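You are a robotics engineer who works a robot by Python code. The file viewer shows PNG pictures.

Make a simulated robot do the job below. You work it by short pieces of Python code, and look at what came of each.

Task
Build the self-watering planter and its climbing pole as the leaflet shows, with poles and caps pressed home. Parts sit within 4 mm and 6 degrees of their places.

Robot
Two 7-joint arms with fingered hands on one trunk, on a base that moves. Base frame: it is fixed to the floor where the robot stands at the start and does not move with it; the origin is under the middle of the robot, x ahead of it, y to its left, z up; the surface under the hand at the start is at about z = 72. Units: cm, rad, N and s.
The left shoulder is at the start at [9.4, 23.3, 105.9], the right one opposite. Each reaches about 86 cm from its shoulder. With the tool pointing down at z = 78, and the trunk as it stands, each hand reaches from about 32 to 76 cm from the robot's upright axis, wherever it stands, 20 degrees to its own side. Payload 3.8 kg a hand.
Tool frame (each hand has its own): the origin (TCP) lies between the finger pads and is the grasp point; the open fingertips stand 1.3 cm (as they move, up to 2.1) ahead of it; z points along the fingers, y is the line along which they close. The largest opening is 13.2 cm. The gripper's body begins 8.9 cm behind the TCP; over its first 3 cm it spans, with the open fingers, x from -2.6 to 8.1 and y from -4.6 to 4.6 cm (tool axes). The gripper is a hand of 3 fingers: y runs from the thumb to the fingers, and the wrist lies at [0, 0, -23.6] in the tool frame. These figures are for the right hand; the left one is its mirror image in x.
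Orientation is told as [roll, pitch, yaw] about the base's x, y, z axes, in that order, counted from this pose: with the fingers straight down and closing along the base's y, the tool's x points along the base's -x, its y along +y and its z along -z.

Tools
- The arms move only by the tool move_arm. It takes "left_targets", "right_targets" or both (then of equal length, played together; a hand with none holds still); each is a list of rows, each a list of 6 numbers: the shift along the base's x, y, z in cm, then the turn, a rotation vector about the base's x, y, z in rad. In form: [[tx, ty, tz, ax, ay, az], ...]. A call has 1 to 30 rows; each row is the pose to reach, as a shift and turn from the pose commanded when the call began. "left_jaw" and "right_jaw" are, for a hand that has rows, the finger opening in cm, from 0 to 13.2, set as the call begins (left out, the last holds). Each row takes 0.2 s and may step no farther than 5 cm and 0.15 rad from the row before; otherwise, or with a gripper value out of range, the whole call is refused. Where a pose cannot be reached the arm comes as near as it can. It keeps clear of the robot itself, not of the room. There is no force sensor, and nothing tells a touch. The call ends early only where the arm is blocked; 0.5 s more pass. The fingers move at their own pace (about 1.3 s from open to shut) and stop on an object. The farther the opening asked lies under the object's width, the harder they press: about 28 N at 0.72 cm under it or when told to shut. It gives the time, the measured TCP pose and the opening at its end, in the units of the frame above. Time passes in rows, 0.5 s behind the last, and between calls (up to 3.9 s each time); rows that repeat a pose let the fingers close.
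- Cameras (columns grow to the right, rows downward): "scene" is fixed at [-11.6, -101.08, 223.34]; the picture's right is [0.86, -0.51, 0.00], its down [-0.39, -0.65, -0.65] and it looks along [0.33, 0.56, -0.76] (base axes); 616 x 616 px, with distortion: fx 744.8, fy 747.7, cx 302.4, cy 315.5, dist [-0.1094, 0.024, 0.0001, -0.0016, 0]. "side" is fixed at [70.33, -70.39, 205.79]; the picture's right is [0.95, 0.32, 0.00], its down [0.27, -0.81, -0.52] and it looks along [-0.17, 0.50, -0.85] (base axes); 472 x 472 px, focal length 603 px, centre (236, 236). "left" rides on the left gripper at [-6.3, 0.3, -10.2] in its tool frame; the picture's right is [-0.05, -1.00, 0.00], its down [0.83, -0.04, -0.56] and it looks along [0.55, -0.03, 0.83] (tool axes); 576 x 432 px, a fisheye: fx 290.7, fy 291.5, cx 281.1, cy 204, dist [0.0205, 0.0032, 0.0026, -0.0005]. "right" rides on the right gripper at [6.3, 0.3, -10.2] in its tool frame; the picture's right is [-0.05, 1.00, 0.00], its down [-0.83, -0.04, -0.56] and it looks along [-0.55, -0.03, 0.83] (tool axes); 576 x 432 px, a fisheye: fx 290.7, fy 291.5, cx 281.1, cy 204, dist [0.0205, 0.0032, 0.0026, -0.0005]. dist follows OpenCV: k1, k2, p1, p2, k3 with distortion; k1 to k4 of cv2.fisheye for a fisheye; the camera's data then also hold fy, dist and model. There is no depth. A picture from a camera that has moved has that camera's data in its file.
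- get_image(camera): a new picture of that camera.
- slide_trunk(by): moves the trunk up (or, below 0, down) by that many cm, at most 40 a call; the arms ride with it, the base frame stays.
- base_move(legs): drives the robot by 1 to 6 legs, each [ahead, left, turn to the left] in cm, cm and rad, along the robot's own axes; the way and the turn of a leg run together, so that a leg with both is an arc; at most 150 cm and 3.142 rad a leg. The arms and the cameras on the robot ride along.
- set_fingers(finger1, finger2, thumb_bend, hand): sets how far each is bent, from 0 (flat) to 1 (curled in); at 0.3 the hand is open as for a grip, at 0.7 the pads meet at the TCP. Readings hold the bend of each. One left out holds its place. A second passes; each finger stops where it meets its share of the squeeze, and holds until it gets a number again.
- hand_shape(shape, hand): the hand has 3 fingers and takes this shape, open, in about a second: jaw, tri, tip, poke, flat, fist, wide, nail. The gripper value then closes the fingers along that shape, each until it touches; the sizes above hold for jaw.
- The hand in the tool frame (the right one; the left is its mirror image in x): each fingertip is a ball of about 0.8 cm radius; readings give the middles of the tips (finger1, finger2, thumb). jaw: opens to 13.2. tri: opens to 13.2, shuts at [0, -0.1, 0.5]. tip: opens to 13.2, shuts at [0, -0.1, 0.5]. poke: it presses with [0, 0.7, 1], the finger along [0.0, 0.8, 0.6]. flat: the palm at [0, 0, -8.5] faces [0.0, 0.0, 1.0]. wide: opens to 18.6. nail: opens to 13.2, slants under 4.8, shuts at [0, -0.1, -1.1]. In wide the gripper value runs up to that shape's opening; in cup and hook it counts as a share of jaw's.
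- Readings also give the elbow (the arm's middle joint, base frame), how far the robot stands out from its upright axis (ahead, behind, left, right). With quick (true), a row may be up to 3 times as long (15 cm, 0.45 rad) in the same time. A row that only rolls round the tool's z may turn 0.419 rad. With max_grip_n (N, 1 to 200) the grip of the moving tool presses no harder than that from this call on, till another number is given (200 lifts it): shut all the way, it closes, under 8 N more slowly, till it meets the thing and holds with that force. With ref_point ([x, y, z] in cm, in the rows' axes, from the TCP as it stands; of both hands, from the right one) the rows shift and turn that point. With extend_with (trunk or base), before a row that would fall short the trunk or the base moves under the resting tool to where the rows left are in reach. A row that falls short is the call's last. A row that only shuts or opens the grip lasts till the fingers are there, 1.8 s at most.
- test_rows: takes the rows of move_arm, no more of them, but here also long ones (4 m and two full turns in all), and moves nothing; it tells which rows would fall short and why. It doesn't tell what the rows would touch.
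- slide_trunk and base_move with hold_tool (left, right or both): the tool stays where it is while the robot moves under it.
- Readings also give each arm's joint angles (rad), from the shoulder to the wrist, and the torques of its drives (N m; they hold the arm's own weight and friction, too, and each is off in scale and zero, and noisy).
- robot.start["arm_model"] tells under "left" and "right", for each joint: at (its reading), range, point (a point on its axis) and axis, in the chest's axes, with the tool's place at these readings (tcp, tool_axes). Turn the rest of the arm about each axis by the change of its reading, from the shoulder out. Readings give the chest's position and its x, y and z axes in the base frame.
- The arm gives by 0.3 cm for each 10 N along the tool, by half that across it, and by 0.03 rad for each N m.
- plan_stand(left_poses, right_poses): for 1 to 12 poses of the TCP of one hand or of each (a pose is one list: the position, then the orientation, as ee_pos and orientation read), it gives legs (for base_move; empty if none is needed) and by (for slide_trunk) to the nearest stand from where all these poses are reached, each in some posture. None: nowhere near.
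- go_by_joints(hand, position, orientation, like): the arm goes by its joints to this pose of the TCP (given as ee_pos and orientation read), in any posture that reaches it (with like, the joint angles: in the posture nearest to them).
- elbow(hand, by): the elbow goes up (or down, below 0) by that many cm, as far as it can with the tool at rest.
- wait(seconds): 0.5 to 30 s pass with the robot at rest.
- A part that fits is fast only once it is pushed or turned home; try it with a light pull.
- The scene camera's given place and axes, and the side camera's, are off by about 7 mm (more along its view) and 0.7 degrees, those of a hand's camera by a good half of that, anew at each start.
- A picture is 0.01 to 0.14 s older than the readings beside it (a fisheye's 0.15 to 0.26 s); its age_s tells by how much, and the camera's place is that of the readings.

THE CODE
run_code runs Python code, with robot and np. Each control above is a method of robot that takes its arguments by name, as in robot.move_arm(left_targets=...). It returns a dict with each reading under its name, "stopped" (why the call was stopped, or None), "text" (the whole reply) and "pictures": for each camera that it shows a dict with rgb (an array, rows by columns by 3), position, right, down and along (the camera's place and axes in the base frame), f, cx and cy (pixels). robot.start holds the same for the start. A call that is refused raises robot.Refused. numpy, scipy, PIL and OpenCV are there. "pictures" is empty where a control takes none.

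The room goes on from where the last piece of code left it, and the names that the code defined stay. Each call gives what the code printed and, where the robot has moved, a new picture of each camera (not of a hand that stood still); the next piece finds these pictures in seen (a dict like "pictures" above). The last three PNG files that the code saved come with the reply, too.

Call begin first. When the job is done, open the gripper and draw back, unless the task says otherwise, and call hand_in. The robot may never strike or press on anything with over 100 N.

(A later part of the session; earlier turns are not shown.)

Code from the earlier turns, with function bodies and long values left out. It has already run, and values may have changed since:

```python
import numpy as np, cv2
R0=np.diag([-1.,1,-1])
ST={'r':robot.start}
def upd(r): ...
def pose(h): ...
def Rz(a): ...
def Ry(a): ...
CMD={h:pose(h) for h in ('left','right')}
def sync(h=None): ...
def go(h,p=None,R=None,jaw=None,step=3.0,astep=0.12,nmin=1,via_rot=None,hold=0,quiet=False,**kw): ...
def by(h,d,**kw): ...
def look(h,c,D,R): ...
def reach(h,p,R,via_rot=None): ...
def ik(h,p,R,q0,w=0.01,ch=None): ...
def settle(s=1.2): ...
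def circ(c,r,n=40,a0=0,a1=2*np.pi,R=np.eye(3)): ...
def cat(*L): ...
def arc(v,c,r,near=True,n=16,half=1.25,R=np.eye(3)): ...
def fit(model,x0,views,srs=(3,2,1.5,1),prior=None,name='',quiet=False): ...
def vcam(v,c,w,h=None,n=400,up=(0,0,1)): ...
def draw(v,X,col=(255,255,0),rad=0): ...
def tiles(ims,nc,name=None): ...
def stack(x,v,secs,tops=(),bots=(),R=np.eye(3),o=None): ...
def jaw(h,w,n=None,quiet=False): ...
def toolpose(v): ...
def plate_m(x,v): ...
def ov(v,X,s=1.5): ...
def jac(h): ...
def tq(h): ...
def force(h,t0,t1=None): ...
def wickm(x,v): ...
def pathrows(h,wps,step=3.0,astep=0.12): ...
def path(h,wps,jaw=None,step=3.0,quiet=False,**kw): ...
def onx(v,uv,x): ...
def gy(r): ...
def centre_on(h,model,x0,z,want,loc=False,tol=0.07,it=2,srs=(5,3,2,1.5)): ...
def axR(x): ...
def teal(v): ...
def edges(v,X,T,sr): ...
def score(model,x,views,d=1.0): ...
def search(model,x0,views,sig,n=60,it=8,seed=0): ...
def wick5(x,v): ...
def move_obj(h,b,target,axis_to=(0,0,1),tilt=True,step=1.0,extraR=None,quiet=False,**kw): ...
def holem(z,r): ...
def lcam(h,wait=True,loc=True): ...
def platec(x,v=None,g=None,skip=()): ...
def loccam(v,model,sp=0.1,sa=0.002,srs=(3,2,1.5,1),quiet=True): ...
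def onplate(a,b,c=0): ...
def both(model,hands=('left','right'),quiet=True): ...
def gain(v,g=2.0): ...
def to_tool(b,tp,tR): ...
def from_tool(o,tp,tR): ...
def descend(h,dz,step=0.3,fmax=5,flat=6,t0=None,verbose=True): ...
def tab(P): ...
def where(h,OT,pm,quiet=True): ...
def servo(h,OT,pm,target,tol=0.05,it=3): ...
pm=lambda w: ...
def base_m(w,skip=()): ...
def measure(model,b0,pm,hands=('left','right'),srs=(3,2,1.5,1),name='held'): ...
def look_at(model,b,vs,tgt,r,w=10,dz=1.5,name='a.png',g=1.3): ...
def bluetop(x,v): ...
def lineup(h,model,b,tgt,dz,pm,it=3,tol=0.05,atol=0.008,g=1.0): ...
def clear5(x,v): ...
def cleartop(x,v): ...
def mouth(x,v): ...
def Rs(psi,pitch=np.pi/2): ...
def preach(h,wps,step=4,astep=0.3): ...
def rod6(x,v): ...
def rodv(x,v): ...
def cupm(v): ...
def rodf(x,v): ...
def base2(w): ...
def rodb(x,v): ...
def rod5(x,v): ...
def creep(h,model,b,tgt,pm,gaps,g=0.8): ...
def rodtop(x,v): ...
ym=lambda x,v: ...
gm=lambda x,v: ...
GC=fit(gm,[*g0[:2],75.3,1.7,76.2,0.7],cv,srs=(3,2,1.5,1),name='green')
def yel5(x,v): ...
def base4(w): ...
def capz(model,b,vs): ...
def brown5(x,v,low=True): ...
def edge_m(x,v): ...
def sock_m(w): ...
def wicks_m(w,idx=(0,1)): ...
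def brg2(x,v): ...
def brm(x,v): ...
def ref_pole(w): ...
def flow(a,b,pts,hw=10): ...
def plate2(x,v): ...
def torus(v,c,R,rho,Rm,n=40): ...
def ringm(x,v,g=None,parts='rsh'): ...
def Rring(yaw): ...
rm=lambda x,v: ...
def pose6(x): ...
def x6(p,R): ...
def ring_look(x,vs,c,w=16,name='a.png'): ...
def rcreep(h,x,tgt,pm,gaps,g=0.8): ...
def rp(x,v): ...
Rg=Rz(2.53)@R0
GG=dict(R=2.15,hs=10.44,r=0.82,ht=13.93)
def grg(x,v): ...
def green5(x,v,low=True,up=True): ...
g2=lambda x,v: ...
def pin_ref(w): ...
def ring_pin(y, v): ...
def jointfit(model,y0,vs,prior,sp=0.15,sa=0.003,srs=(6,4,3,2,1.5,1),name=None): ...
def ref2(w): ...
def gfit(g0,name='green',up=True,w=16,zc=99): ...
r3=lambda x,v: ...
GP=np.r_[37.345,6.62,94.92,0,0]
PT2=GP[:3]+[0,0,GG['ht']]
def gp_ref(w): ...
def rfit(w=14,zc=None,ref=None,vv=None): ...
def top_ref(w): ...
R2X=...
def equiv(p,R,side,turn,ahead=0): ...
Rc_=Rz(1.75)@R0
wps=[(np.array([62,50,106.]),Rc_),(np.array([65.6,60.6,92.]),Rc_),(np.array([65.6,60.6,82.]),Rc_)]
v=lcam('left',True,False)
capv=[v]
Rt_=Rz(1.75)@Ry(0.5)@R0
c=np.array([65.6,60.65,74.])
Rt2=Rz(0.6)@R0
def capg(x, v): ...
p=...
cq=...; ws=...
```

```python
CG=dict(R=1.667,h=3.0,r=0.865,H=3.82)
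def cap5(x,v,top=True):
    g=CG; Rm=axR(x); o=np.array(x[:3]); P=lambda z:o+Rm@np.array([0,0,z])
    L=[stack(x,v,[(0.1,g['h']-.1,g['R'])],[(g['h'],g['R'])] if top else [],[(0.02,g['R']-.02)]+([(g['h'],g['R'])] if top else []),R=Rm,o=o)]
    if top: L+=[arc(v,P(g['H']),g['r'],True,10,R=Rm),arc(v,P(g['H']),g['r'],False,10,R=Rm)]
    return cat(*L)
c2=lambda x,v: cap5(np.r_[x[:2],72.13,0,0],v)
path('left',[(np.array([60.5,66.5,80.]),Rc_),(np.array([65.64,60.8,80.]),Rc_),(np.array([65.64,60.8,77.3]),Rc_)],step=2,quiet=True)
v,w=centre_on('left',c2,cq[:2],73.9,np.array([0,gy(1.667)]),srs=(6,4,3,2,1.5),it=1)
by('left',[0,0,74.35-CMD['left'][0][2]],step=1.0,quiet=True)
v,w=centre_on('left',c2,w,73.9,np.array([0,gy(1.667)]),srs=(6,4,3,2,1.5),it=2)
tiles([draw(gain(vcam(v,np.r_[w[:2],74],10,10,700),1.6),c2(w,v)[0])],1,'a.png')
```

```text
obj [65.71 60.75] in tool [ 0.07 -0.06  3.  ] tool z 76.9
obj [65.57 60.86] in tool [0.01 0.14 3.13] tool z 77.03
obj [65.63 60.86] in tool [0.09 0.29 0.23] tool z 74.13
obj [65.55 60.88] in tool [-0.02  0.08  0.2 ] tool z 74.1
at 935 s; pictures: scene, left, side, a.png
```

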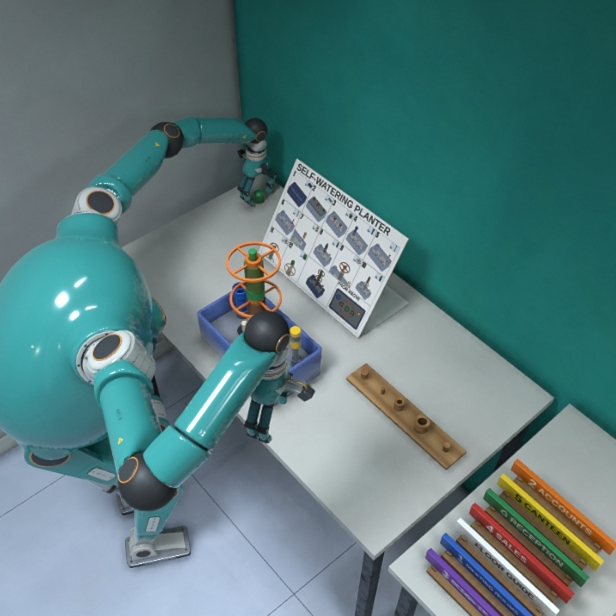

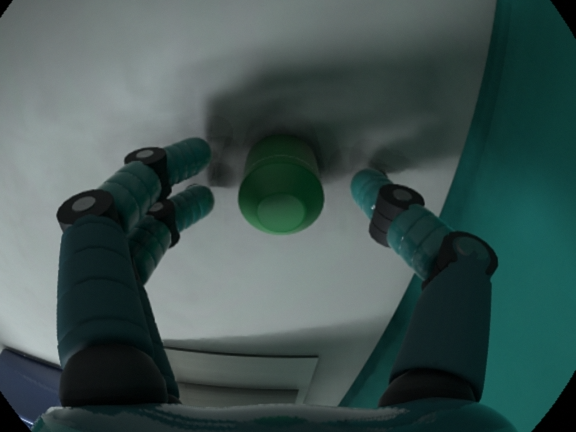

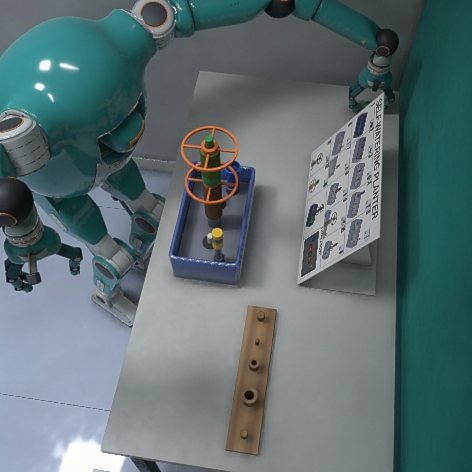

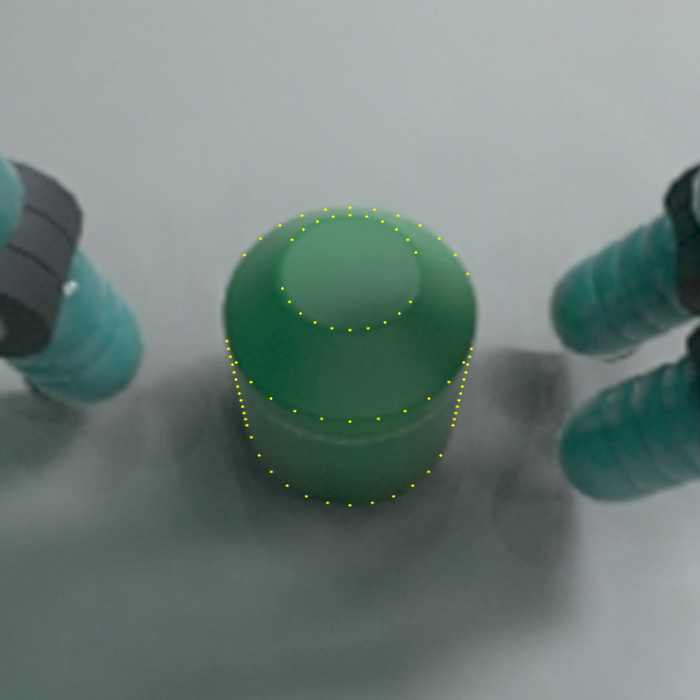

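```python
by('left',[0,0,0.35],quiet=True,nmin=2); print(pose('left')[0])
jaw('left',3.8,n=6); jaw('left',0,n=6); jaw('left',0,n=12)
by('left',[0,0,3],step=1,quiet=True)
v=lcam('left',True,False)
cx_=fit(cap5,np.r_[w[:2],75.1,0,0],[v],srs=(6,4,3,2,1.5,1),prior=[.3,.3,.3,.03,.03],name='cap')
tp,tR=toolpose(v); po=tR.T@(cx_[:3]-tp); Ro=tR.T@axR(cx_); print(po,Ro[:,2])
tiles([draw(gain(vcam(v,cx_[:3]+[0,0,2],10,10,700),1.6),cap5(cx_,v)[0])],1,'a.png')
```

```text
[65.56 60.64 74.67]
left gap 3.91 tips [[-1.23, 2.75, 0.55], [1.2, 2.7, 0.52], [0.01, -2.75, 0.41]] bend [0.59, 0.59, 0.58]
left gap 2.72 tips [[-1.14, 2.14, 0.47], [1.18, 2.11, 0.52], [0.0, -2.15, 0.41]] bend [0.62, 0.62, 0.62]
left gap 2.57 tips [[-1.12, 1.98, 0.42], [1.18, 2.11, 0.52], [-0.01, -2.1, 0.35]] bend [0.63, 0.62, 0.62]
cap [65.552, 60.821, 75.415, 0.006, -0.015] inl 0.50 med 0.23
[-0.14  0.17  2.23] [ 0.    0.02 -1.  ]
at 941 s; pictures: scene, left, side, a.png
```

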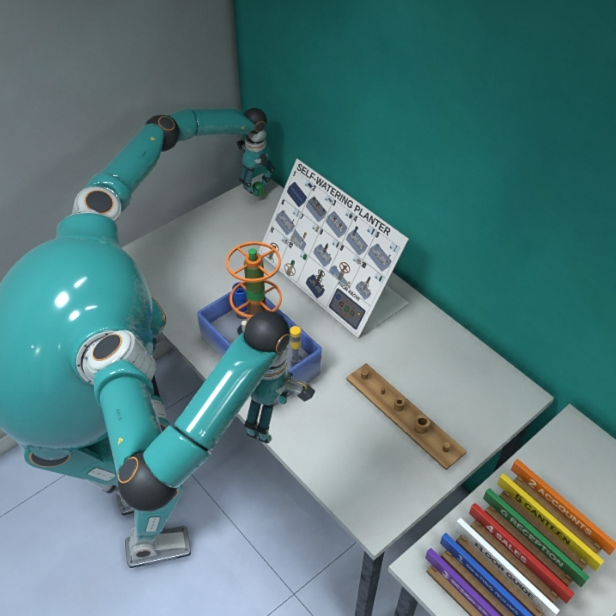

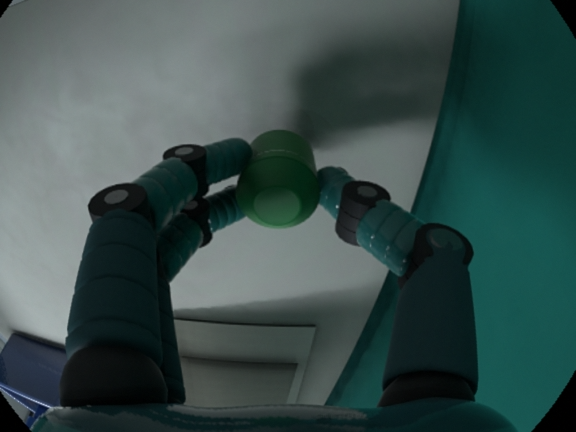

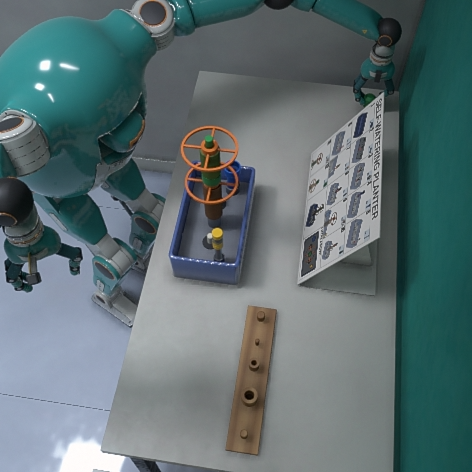

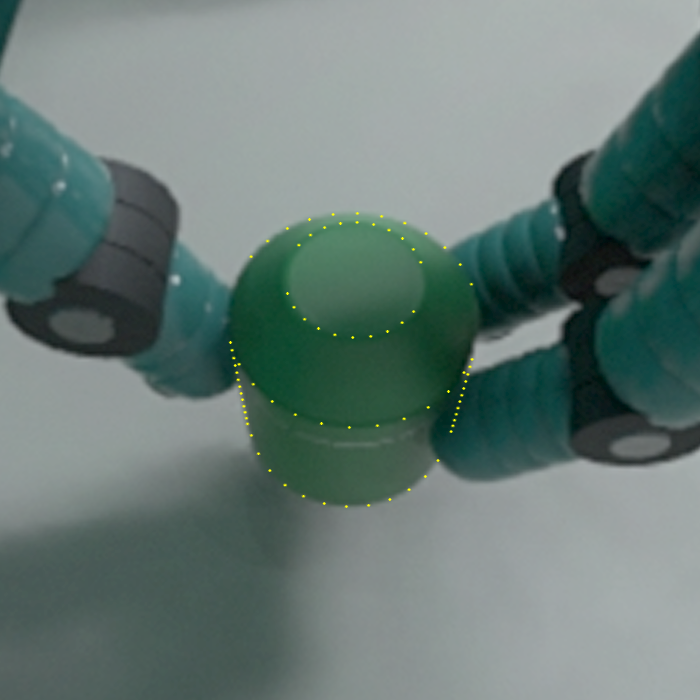

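```python
path('left',[(np.array([65.2,60.4,92.]),Rc_),(np.array([62,50,106.]),Rc_),(np.array([61,33,111.]),Rz(1.5)@R0)],step=2.5)
upd(robot.base_move(legs=[[0,0,0.35],[0,-16,0]])); sync()
r=ST['r']; print(r['stopped'],r['robot x, y, heading'],r['left_ee_pos'],r['left_orientation'],r['left_elbow'],r['right_ee_pos'],r['left_finger_gap'],r['trunk travel left (down, up)'])
```

```text
left at [ 60.89  33.19 110.89] err [-0.11  0.19 -0.11] aerr [ 0.2 -0.1  0.2] gap 2.56 t 946.3
None [-0.14, 0.11, 0.122] [53.12, 37.95, 110.9] [-0.001, -0.002, 1.852] [25.94, 45.02, 124.23] [38.29, -37.4, 107.93] 2.58 [-37.8, 10.4]
at 950 s; pictures: scene, right, left, side
```

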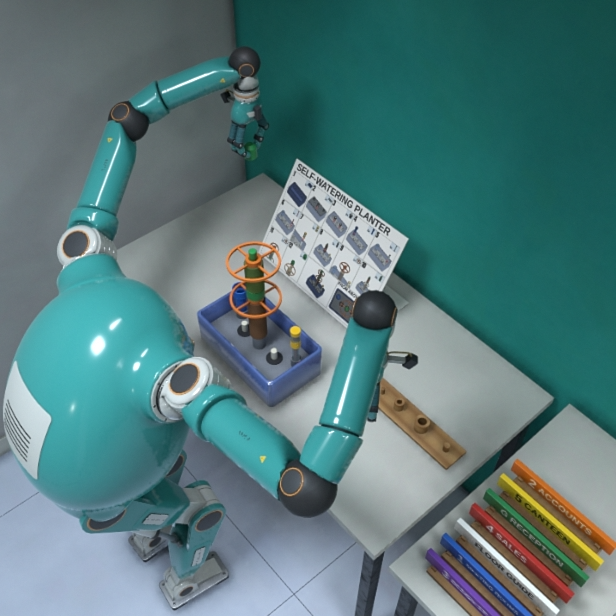

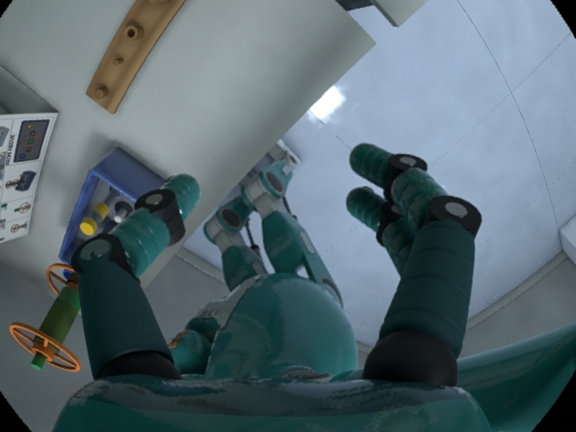

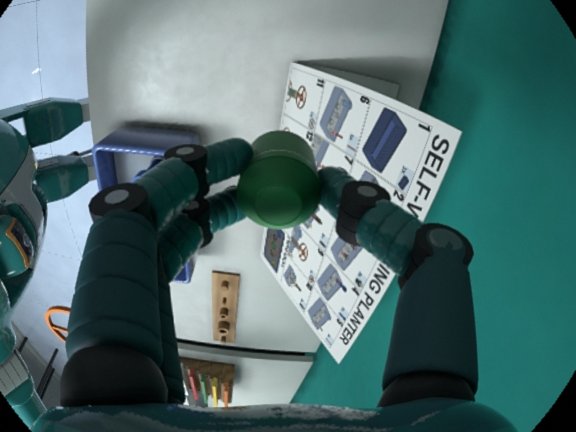

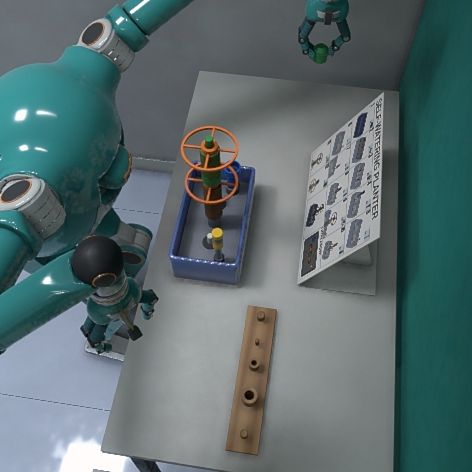

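```python
Rcap=Rz(0.96)@R0
pt=PT2+[0,0,3.0]-Rcap@po
print(pt,preach('left',[(np.array([46,22,116.]),Rcap),(pt+[0,0,1],Rcap),(pt,Rcap),(pt-[0,0,6.5],Rcap)]))
for yaw,tl in ((2.53,-0.55),(2.53,-0.7),(2.3,-0.7),(2.1,-0.7)):
    R=Rz(yaw)@Ry(tl)@R0; p=look('right',PT2+[0,0,0.0],24,R); print(yaw,tl,p,np.linalg.norm((p-PT2)[:2]),reach('right',p,R))
```

```text
[ 37.41   6.41 114.27] True
2.53 -0.55 [ 46.08  -0.02 113.72] 10.970981405320542 True
2.53 -0.7 [ 46.55  -0.35 112.03] 11.546847988551384 True
2.3 -0.7 [ 44.72  -2.26 112.03] 11.546847988551386 True
2.1 -0.7 [ 42.81  -3.55 112.03] 11.546847988551388 True
at 950 s; pictures: scene, side
```

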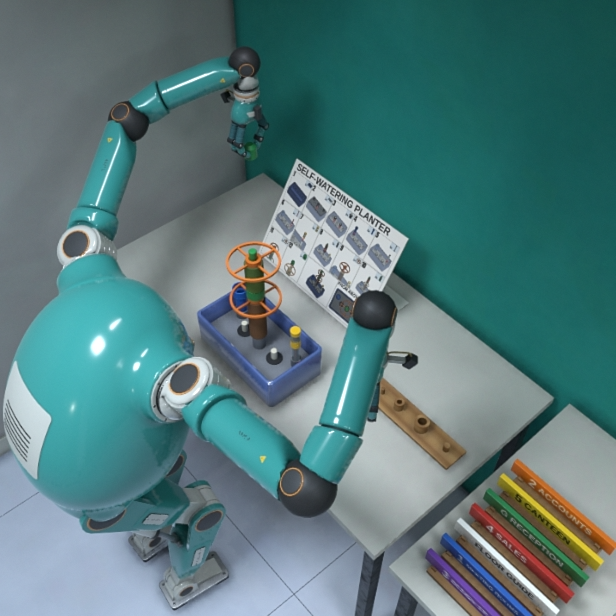

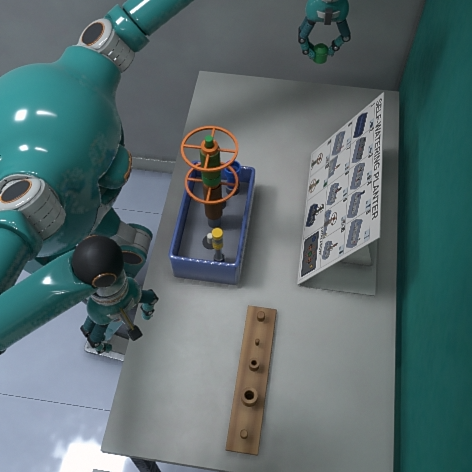

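```python
Rob=Rz(2.53)@Ry(-0.7)@R0; pob=look('right',PT2,25.5,Rob)
wr=[(np.array([50,-18,113.]),Rob),(pob,Rob)]; print(pob,preach('right',wr))
path('right',wr,jaw=13.2)
path('left',[(np.array([46,22,116.]),Rcap),(pt+[0,0,1.0],Rcap),(pt,Rcap)],step=2.5)
settle(); vv=[lcam(h,False,False) for h in ('left','right')]
def ref3(w):
    g=GG
    if w['hand']=='right': return cat(ringm(R2X,w,parts='rsh'),top_ref(w))
    return cat(ringm(R2X,w,parts='rs'))
def cfit(w=12,zc=None,vv=None,ref=None):
    ref=ref or ref3
    if vv is None: settle(); vv=[lcam(h,False,False) for h in ('left','right')]
    vv=[jointfit(lambda y,v:ref(v),[0.],[v],[1.],srs=(8,5,3,2,1.5))[1][0] for v in vv]
    tp,tR=toolpose(vv[0]); x0=np.array(x6(tp+tR@po,tR@Ro))[:5]
    m=lambda x,v: cat(cap5(x,v),ref(v))
    x,ws,cs=jointfit(m,x0,vv,[.3,.3,.3,.03,.03],srs=(5,3,2,1.5,1),name='cap')
    c=np.r_[PT2[:2],PT2[2] if zc is None else zc]
    tiles([draw(draw(gain(vcam(v,c,w,w,650),1.4),cap5(x,v)[0]),ref(v)[0],(255,0,0)) for v in ws],2,'a.png')
    print('  start',x0[:3]-PT2,x0[3:]*57.3,'off',x[:3]-PT2,'tilt deg',x[3:5]*57.3)
    return x,ws
x,ws=cfit(w=16,zc=110,vv=vv)
```

```text
NOT REACHED 11 right hand would fall short: row 6, 7, 8, 9, 10, 11 (row 6: joint 2, 6 at its end (1 is at the shoulder); short by 3.0 cm and 0.087 rad; another posture of the arm reaches the last pose; with extend_with the robot looks for a place from which the rows are in reach)
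[ 47.7   -1.21 112.45] False
t: 953.8
left_ee_pos: [53.1, 37.97, 110.93]
left_orientation: [-0.003, -0.002, 1.852]
left_finger_gap: 2.57
left_shape: jaw
left_bend: [0.63, 0.63, 0.62]
left_fingertips: [[-1.12, 1.98, 0.42], [1.17, 2.03, 0.54], [-0.01, -2.1, 0.35]]
left_joint angles: [2.473, 1.223, -1.581, 1.143, -1.201, 1.894, 0.634]
left_joint torques: [13.69, -0.8, 5.39, -1.77, 0.12, -0.09, 0.02]
left_elbow: [26.06, 44.71, 124.1]
right_ee_pos: [48.2, -20.65, 112.14]
right_orientation: [0.004, -0.599, 2.53]
right_finger_gap: 13.13
right_shape: jaw
right_bend: [0.3, 0.3, 0.3]
right_fingertips: [[1.17, 7.35, 0.54], [-1.22, 7
right at [ 48.2  -20.65 112.14] err [0. 0. 0.] aerr [0. 0. 0.] gap 13.13 t 953.8
left at [ 37.36   6.43 114.28] err [-0.05  0.02  0.01] aerr [-0.1 -0.2  0.1] gap 2.57 t 957.6
cap [37.307, 6.362, 111.88, -0.014, 0.001] cam [[-0.01, 0.01, 0.02], [0.01, -0.02, -0.06]]
  start [-0.02 -0.19  2.87] [-0.63 -0.99] off [-0.04 -0.26  2.84] tilt deg [-0.82  0.05]
at 959 s; pictures: scene, right, left, side, a.png
```

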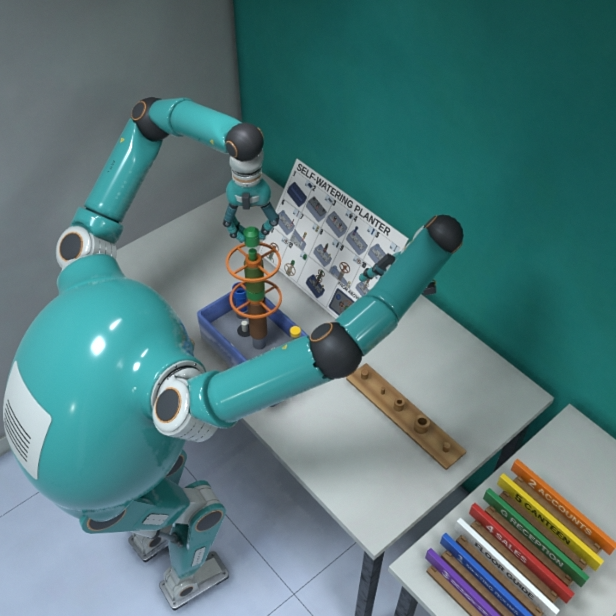

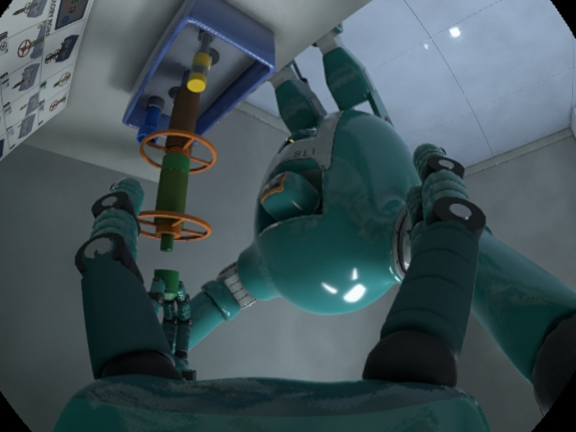

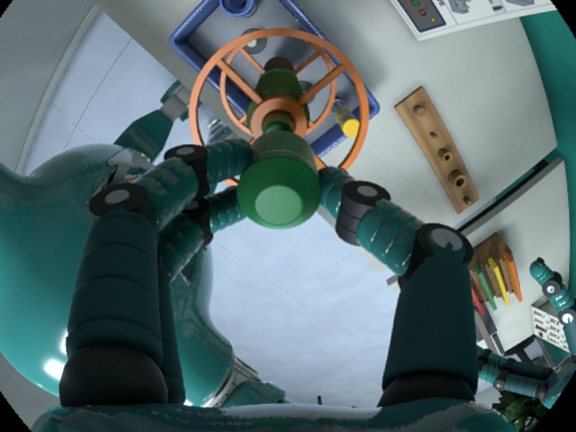

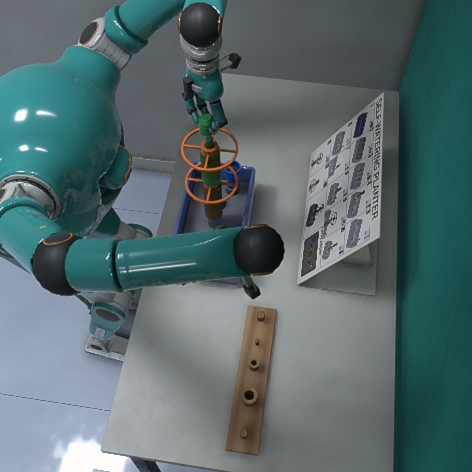

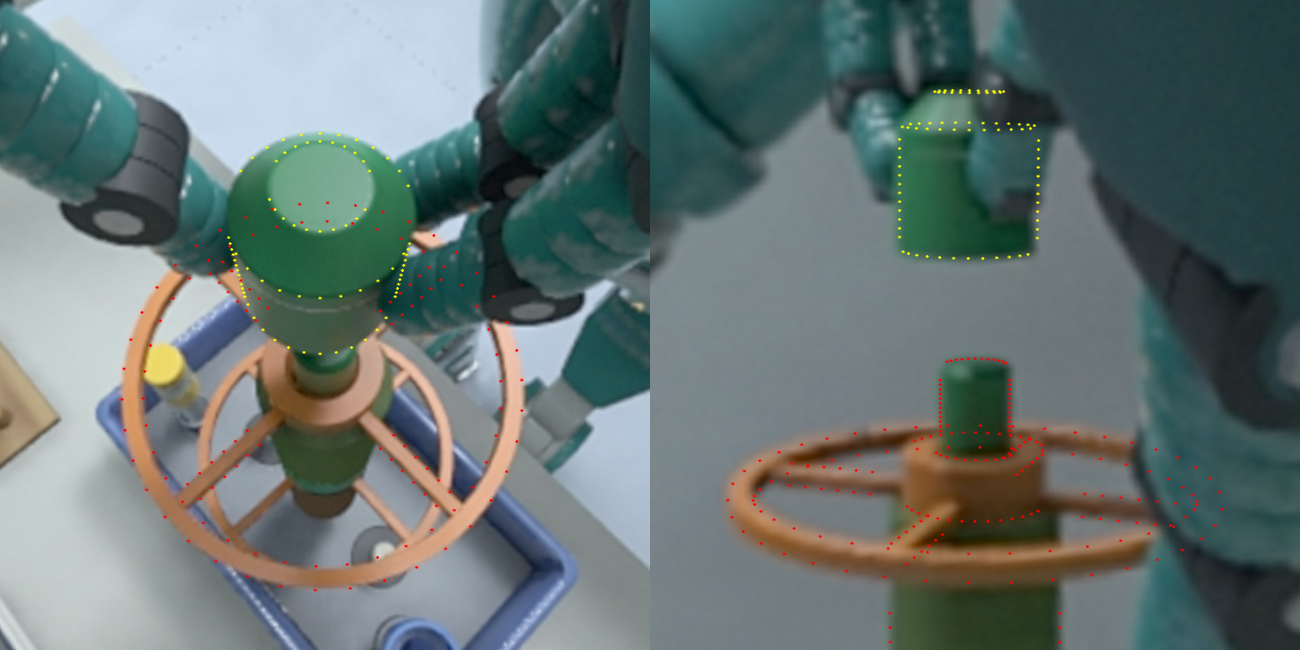

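```python
print(ST['r']['right_joint angles'],CMD['right'][0])
good=[]
for yaw,tl in ((2.53,-0.55),(2.53,-0.45),(2.4,-0.55),(2.3,-0.6),(2.2,-0.6)):
    R=Rz(yaw)@Ry(tl)@R0; p=look('right',PT2+[0,0,-2.0],24,R)
    ok=preach('right',[(p,R)]); print(yaw,tl,p,round(np.linalg.norm((p-PT2)[:2]),1),ok)
    if ok: good.append((p,R))
```

```text
[-0.431, 2.56, 1.002, 1.042, -0.391, 2.014, -0.419] [ 48.2  -20.65 112.14]
NOT REACHED 6 right hand would fall short: row 2, 3, 4, 5, 6 (row 2: joint 2, 6 at its end (1 is at the shoulder); short by 1.9 cm and 0.0 rad; another posture of the arm reaches the last pose; with extend_with the robot looks for a place from which the rows are in reach)
2.53 -0.55 [ 46.08  -0.02 111.72] 11.0 False
NOT REACHED 6 right hand would fall short: row 2, 3, 4, 5, 6 (row 2: joint 2, 6 at its end (1 is at the shoulder); short by 1.8 cm and 0.017 rad; another posture of the arm reaches the last pose; with extend_with the robot looks for a place from which the rows are in reach)
2.53 -0.45 [ 45.65   0.28 112.79] 10.4 False
NOT REACHED 5 right hand would fall short: row 2, 3, 4, 5 (row 2: joint 2 at its end (1 is at the shoulder); short by 0.9 cm and 0.0 rad; another posture of the arm reaches the last pose; with extend_with the robot looks for a place from which the rows are in reach)
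2.4 -0.55 [ 45.15  -1.09 111.72] 11.0 False
NOT REACHED 5 right hand would fall short: row 3, 4, 5 (row 3: joint 2 at its end (1 is at the shoulder); short by 1.1 cm and 0.0 rad; another posture of the arm reaches the last pose; with extend_with the robot looks for a place from which the rows are in reach)
2.3 -0.6 [ 44.48  -2.   111.17] 11.2 False
NOT REACHED 5 right hand would fall short: row 5 (row 5: joint 2 at its end (1 is at the shoulder); short by 1.4 cm and 0.017 rad; another posture of the arm reaches the last pose; with extend_with the robot looks for a place from which the rows are in reach)
2.2 -0.6 [ 43.59  -2.67 111.17] 11.2 False
at 959 s; pictures: scene, side
```

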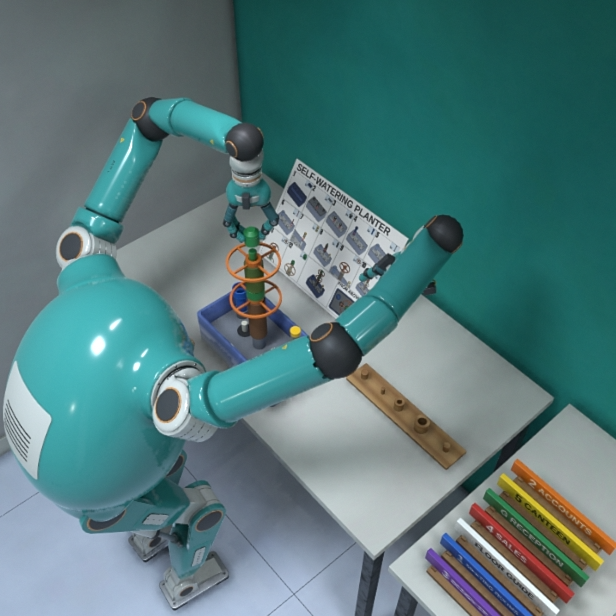

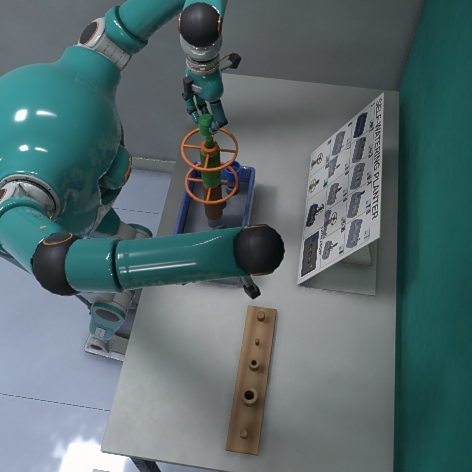

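```python
R=Rz(2.53)@Ry(-0.6)@R0; p=look('right',PT2+[0,0,-1.0],25,R); print(p,np.linalg.norm((p-PT2)[:2]))
for mid in ([(np.array([38,-38,108.]),Rg),(np.array([46,-15,113.]),Rg)],[(np.array([48,-22,108.]),Rg),(np.array([50,-8,110.]),Rg)],[(np.array([50,-30,95.]),Rg),(np.array([50,-15,103.]),Rg),(np.array([50,-6,110.]),Rg)]):
    print(preach('right',mid+[(p,R)]))
qn=np.array([2.382,0.716,-1.171,1.756,-1.087,1.758,0.827])
s=ik('right',p,R,qn); print(s)
```

```text
[ 47.    -0.7  112.54] 12.114089347095385
NOT REACHED 17 right hand would fall short: row 5, 14, 15, 16, 17 (row 5: joint 6 at its end (1 is at the shoulder); short by 0.9 cm and 0.017 rad; another posture of the arm reaches the last pose; with extend_with the robot looks for a place from which the rows are in reach)
False
NOT REACHED 9 right hand would fall short: row 5, 6, 7, 8, 9 (row 5: joint 2 at its end (1 is at the shoulder); short by 1.9 cm and 0.0 rad; another posture of the arm reaches the last pose; with extend_with the robot looks for a place from which the rows are in reach)
False
NOT REACHED 15 right hand would fall short: row 11, 12, 13, 14, 15 (row 11: joint 2 at its end (1 is at the shoulder); short by 0.6 cm and 0.0 rad; another posture of the arm reaches the last pose; with extend_with the robot looks for a place from which the rows are in reach)
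False
(array([ 2.16,  0.91, -0.96,  1.26, -0.81,  1.94,  0.34]), np.float64(5.8983092620746065e-06))
at 959 s; pictures: scene, side
```

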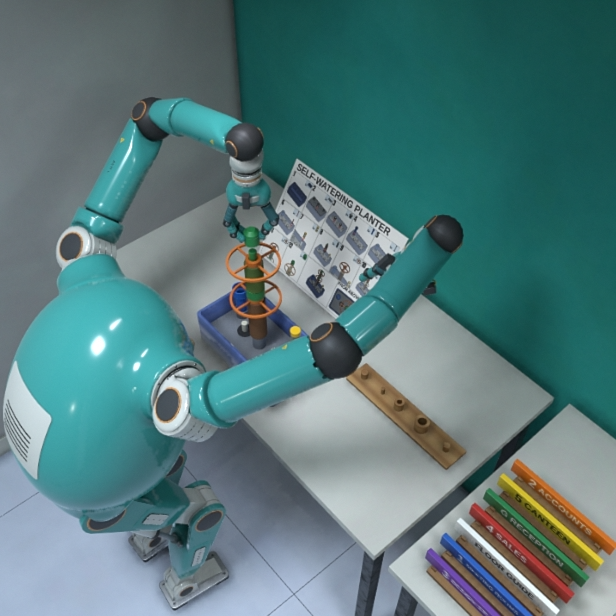

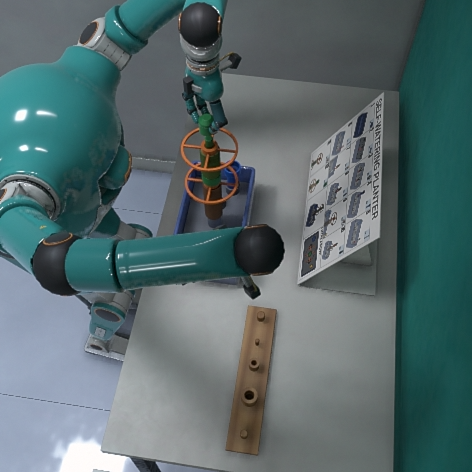

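```python
good=[]
for yaw,tl,D in ((2.1,-0.6,25),(2.0,-0.6,25),(2.0,-0.7,25),(1.9,-0.7,25)):
    R=Rz(yaw)@Ry(tl)@R0; p=look('right',PT2+[0,0,-1.0],D,R)
    ok=preach('right',[(p,R)]); print(yaw,tl,p,round(np.linalg.norm((p-PT2)[:2]),1),ok)
    if ok: good.append((p,R,yaw))
for yl in (0.45,0.3):
    Rl_=Rz(yl)@R0; q=PT2+[0,0,3.0]-Rl_@po; print(yl,preach('left',[(q,Rl_),(q-[0,0,7],Rl_)]))
```

```text
2.1 -0.6 [ 43.07  -4.06 112.54] 12.1 True
2.0 -0.6 [ 41.97  -4.57 112.54] 12.1 True
2.0 -0.7 [ 42.14  -4.93 111.31] 12.5 True
1.9 -0.7 [ 40.96  -5.35 111.31] 12.5 True
0.45 True
0.3 True
at 959 s; pictures: scene, side
```

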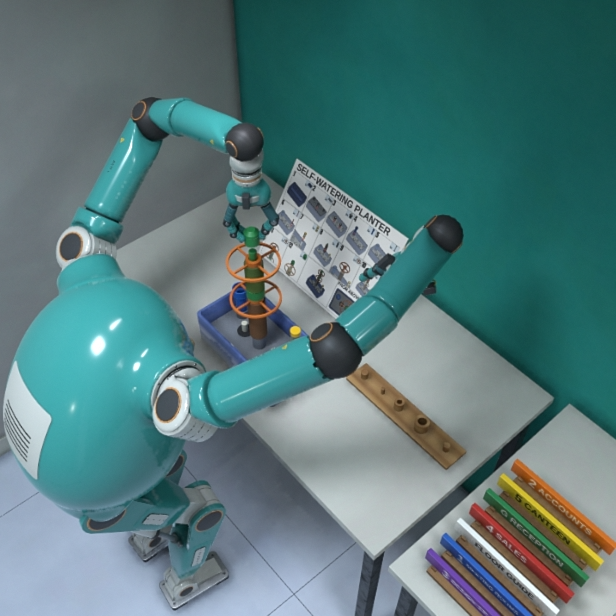

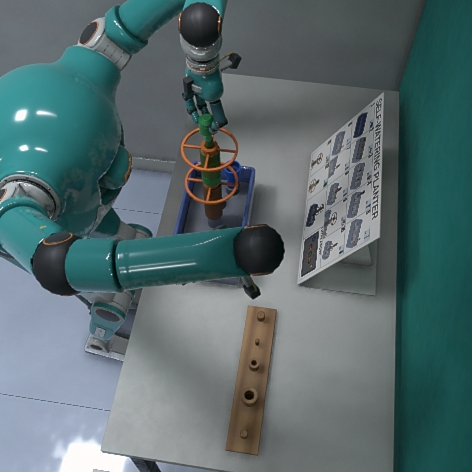

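```python
p,R,_=good[2]; go('right',p,R,step=2)
Rcap=Rz(0.45)@R0; go('left',PT2+[0,0.1,3.0]-Rcap@po,Rcap)
x,ws=cfit(w=15,zc=110)
```

```text
right at [ 42.12  -5.14 111.33] err [-0.02 -0.21  0.02] aerr [ 0.2  0.  -0.5] gap 13.13 t 961.1
left at [ 37.24   6.41 114.26] err [-0.06 -0.09 -0.01] aerr [-0.2 -0.1  0.2] gap 2.59 t 962.6
cap [37.198, 6.406, 111.665, -0.024, 0.001] cam [[-0.01, 0.04, 0.05], [-0.04, 0.01, -0.01]]
  start [-0.07 -0.13  2.73] [-1.15 -0.56] off [-0.15 -0.21  2.62] tilt deg [-1.35  0.06]
at 964 s; pictures: scene, right, left, side, a.png
```

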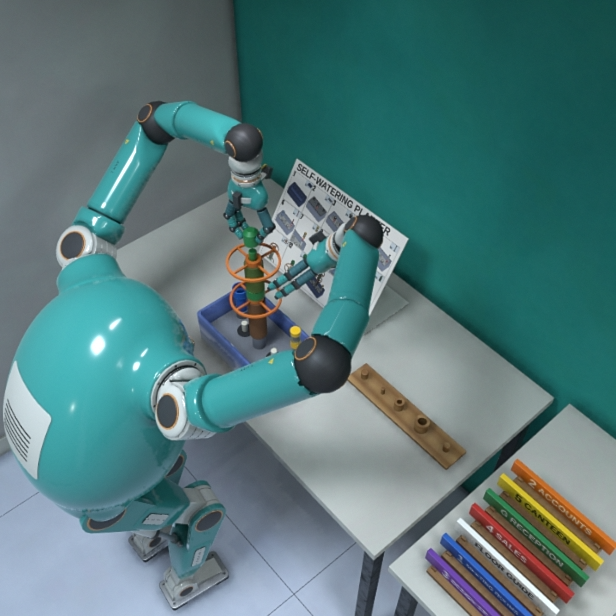

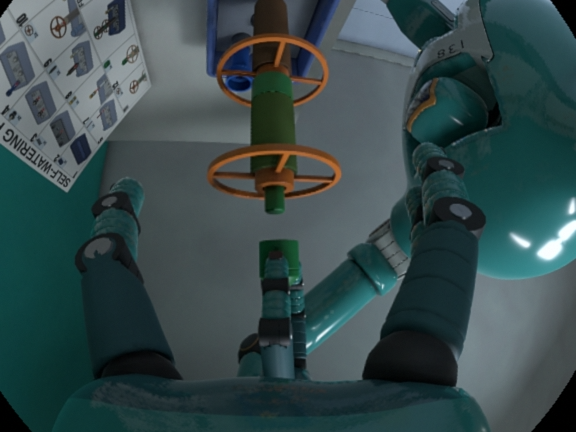

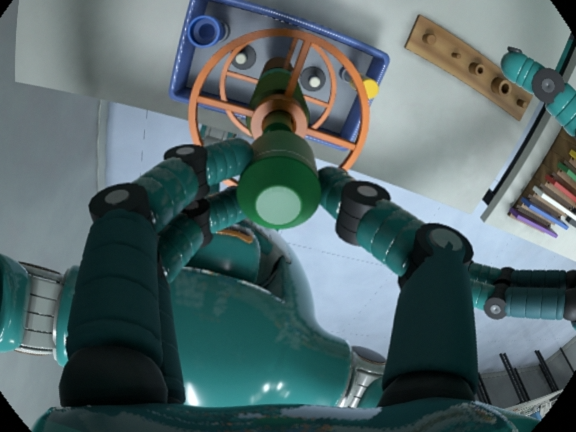

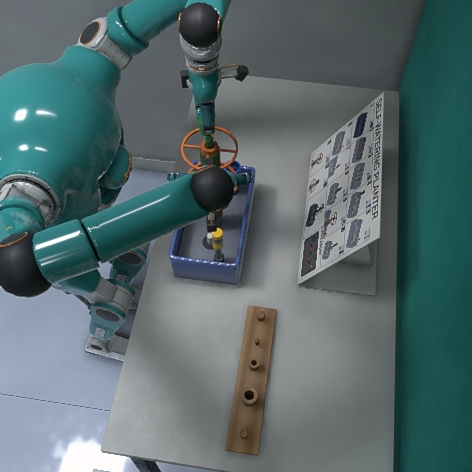

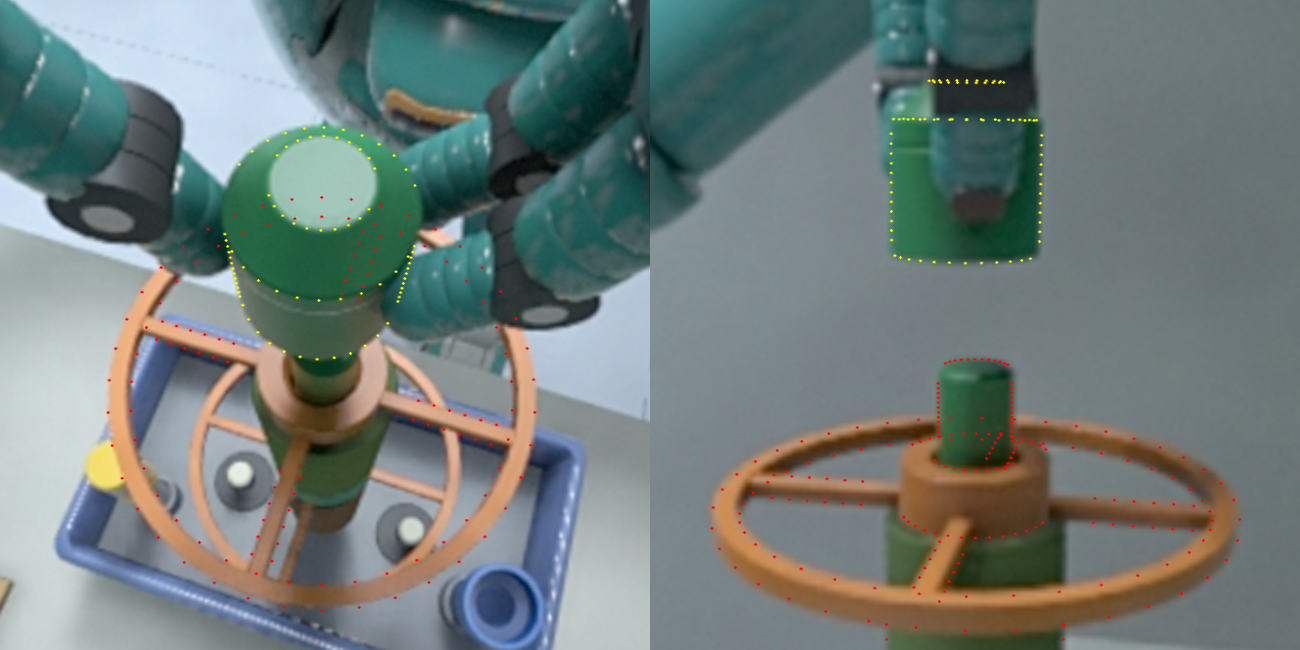

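```python
tp,tR=toolpose(ws[0]); po=tR.T@(x[:3]-tp); Ro=tR.T@axR(x); print(po,Ro[:,2])
def pin2(w):
    g=GG
    if w['hand']=='left' and w['position'][2]>120: return stack(GP,w,[(g['hs']+1.45,g['hs']+3.0,g['r'])],[],[],o=GP[:3])
    return top_ref(w)
y,w2,cs=jointfit(lambda y,v: cat(ringm(y,v),pin2(v)),R2X,ws,[.1,.1,.1,.01,.01,.05],srs=(3,2,1.5,1),name='ring2')
print(y[:3]-GP[:3],R2X[:3]-GP[:3])
tiles([draw(draw(gain(vcam(v,PT2-[0,0,2],6,6,600),1.5),ringm(y,v)[0]),pin2(v)[0],(255,0,0)) for v in w2],2,'b.png')
R2X[:2]=(R2X[:2]+y[:2])/2
b=x.copy(); b[3:]*=0.7
move_obj('left',b,PT2+[0,0,1.7],quiet=True)
x,ws=cfit(w=12,zc=109.5)
```

```text
[-0.07  0.13  2.31] [-0.01  0.01 -1.  ]
ring2 [37.381, 6.437, 105.55, -0.004, 0.006, 0.179] cam [[0.09, 0.08, 0.04], [0.02, 0.03, -0.03]]
[ 0.04 -0.18 10.63] [ 0.05 -0.08 10.59]
cap [37.399, 6.588, 110.765, -0.007, 0.0] cam [[-0.01, 0.04, 0.03], [-0.03, 0.02, -0.03]]
  start [ 0.09 -0.01  1.73] [-0.27  0.  ] off [ 0.05 -0.03  1.73] tilt deg [-0.38  0.02]
at 966 s; pictures: scene, left, side, b.png, a.png
```

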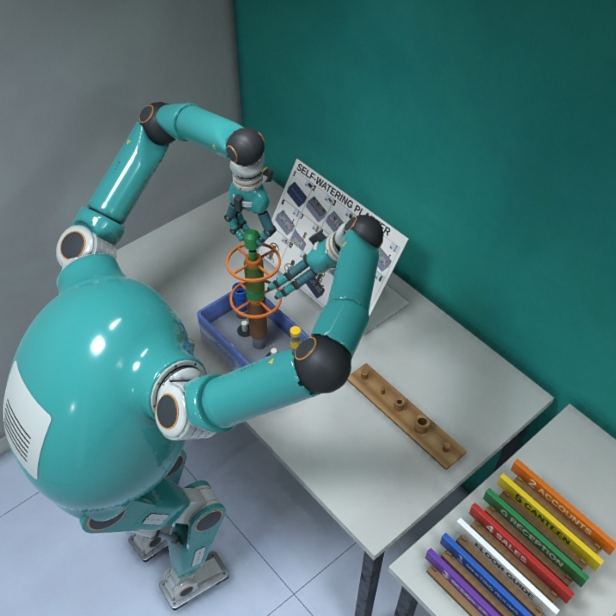

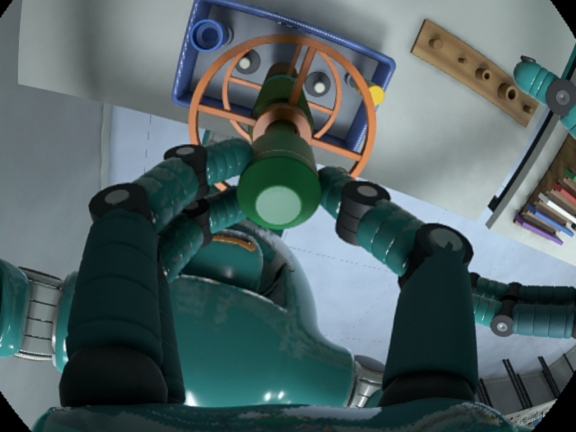

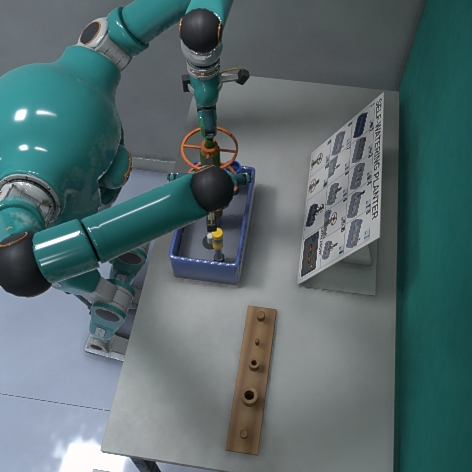

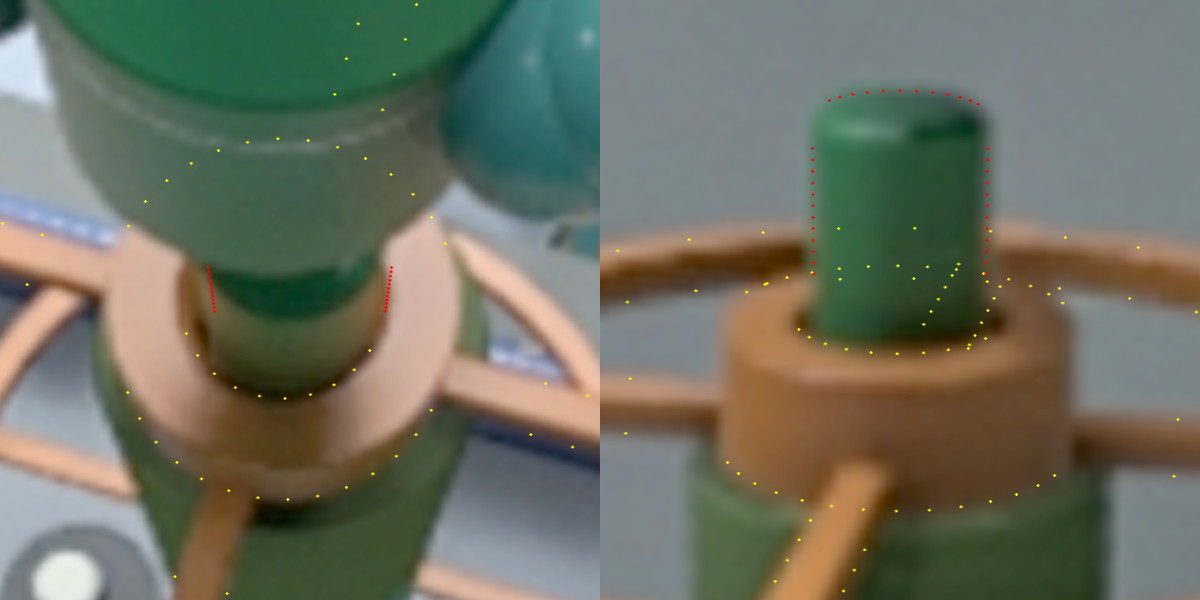

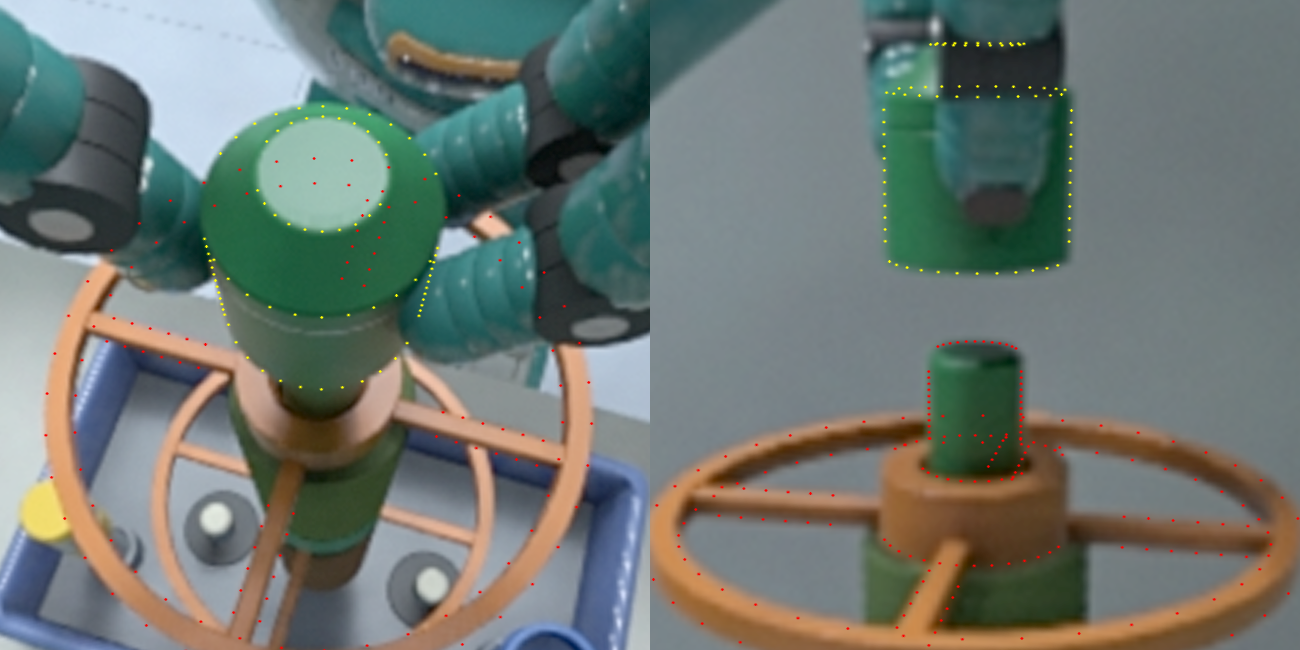

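```python
e=x[:3]-PT2; by('left',[-.6*e[0],-.6*e[1],0.9-e[2]],quiet=True,nmin=2)
x,ws=cfit(w=12,zc=109.5)
e=x[:3]-PT2; by('left',[-.6*e[0],-.6*e[1],0.35-e[2]],quiet=True,nmin=2)
x,ws=cfit(w=10,zc=109.3)
```

```text
cap [37.327, 6.645, 109.962, -0.004, -0.002] cam [[-0.01, 0.04, 0.01], [-0.03, 0.01, -0.02]]
  start [-0.    0.03  0.93] [-0.22  0.06] off [-0.02  0.02  0.92] tilt deg [-0.24 -0.1 ]
cap [37.312, 6.605, 109.302, -0.002, -0.005] cam [[-0.0, 0.04, 0.03], [-0.02, 0.01, -0.01]]
  start [-0.01  0.    0.29] [-0.2 -0. ] off [-0.03 -0.02  0.26] tilt deg [-0.12 -0.28]
at 969 s; pictures: scene, left, side, a.png
```

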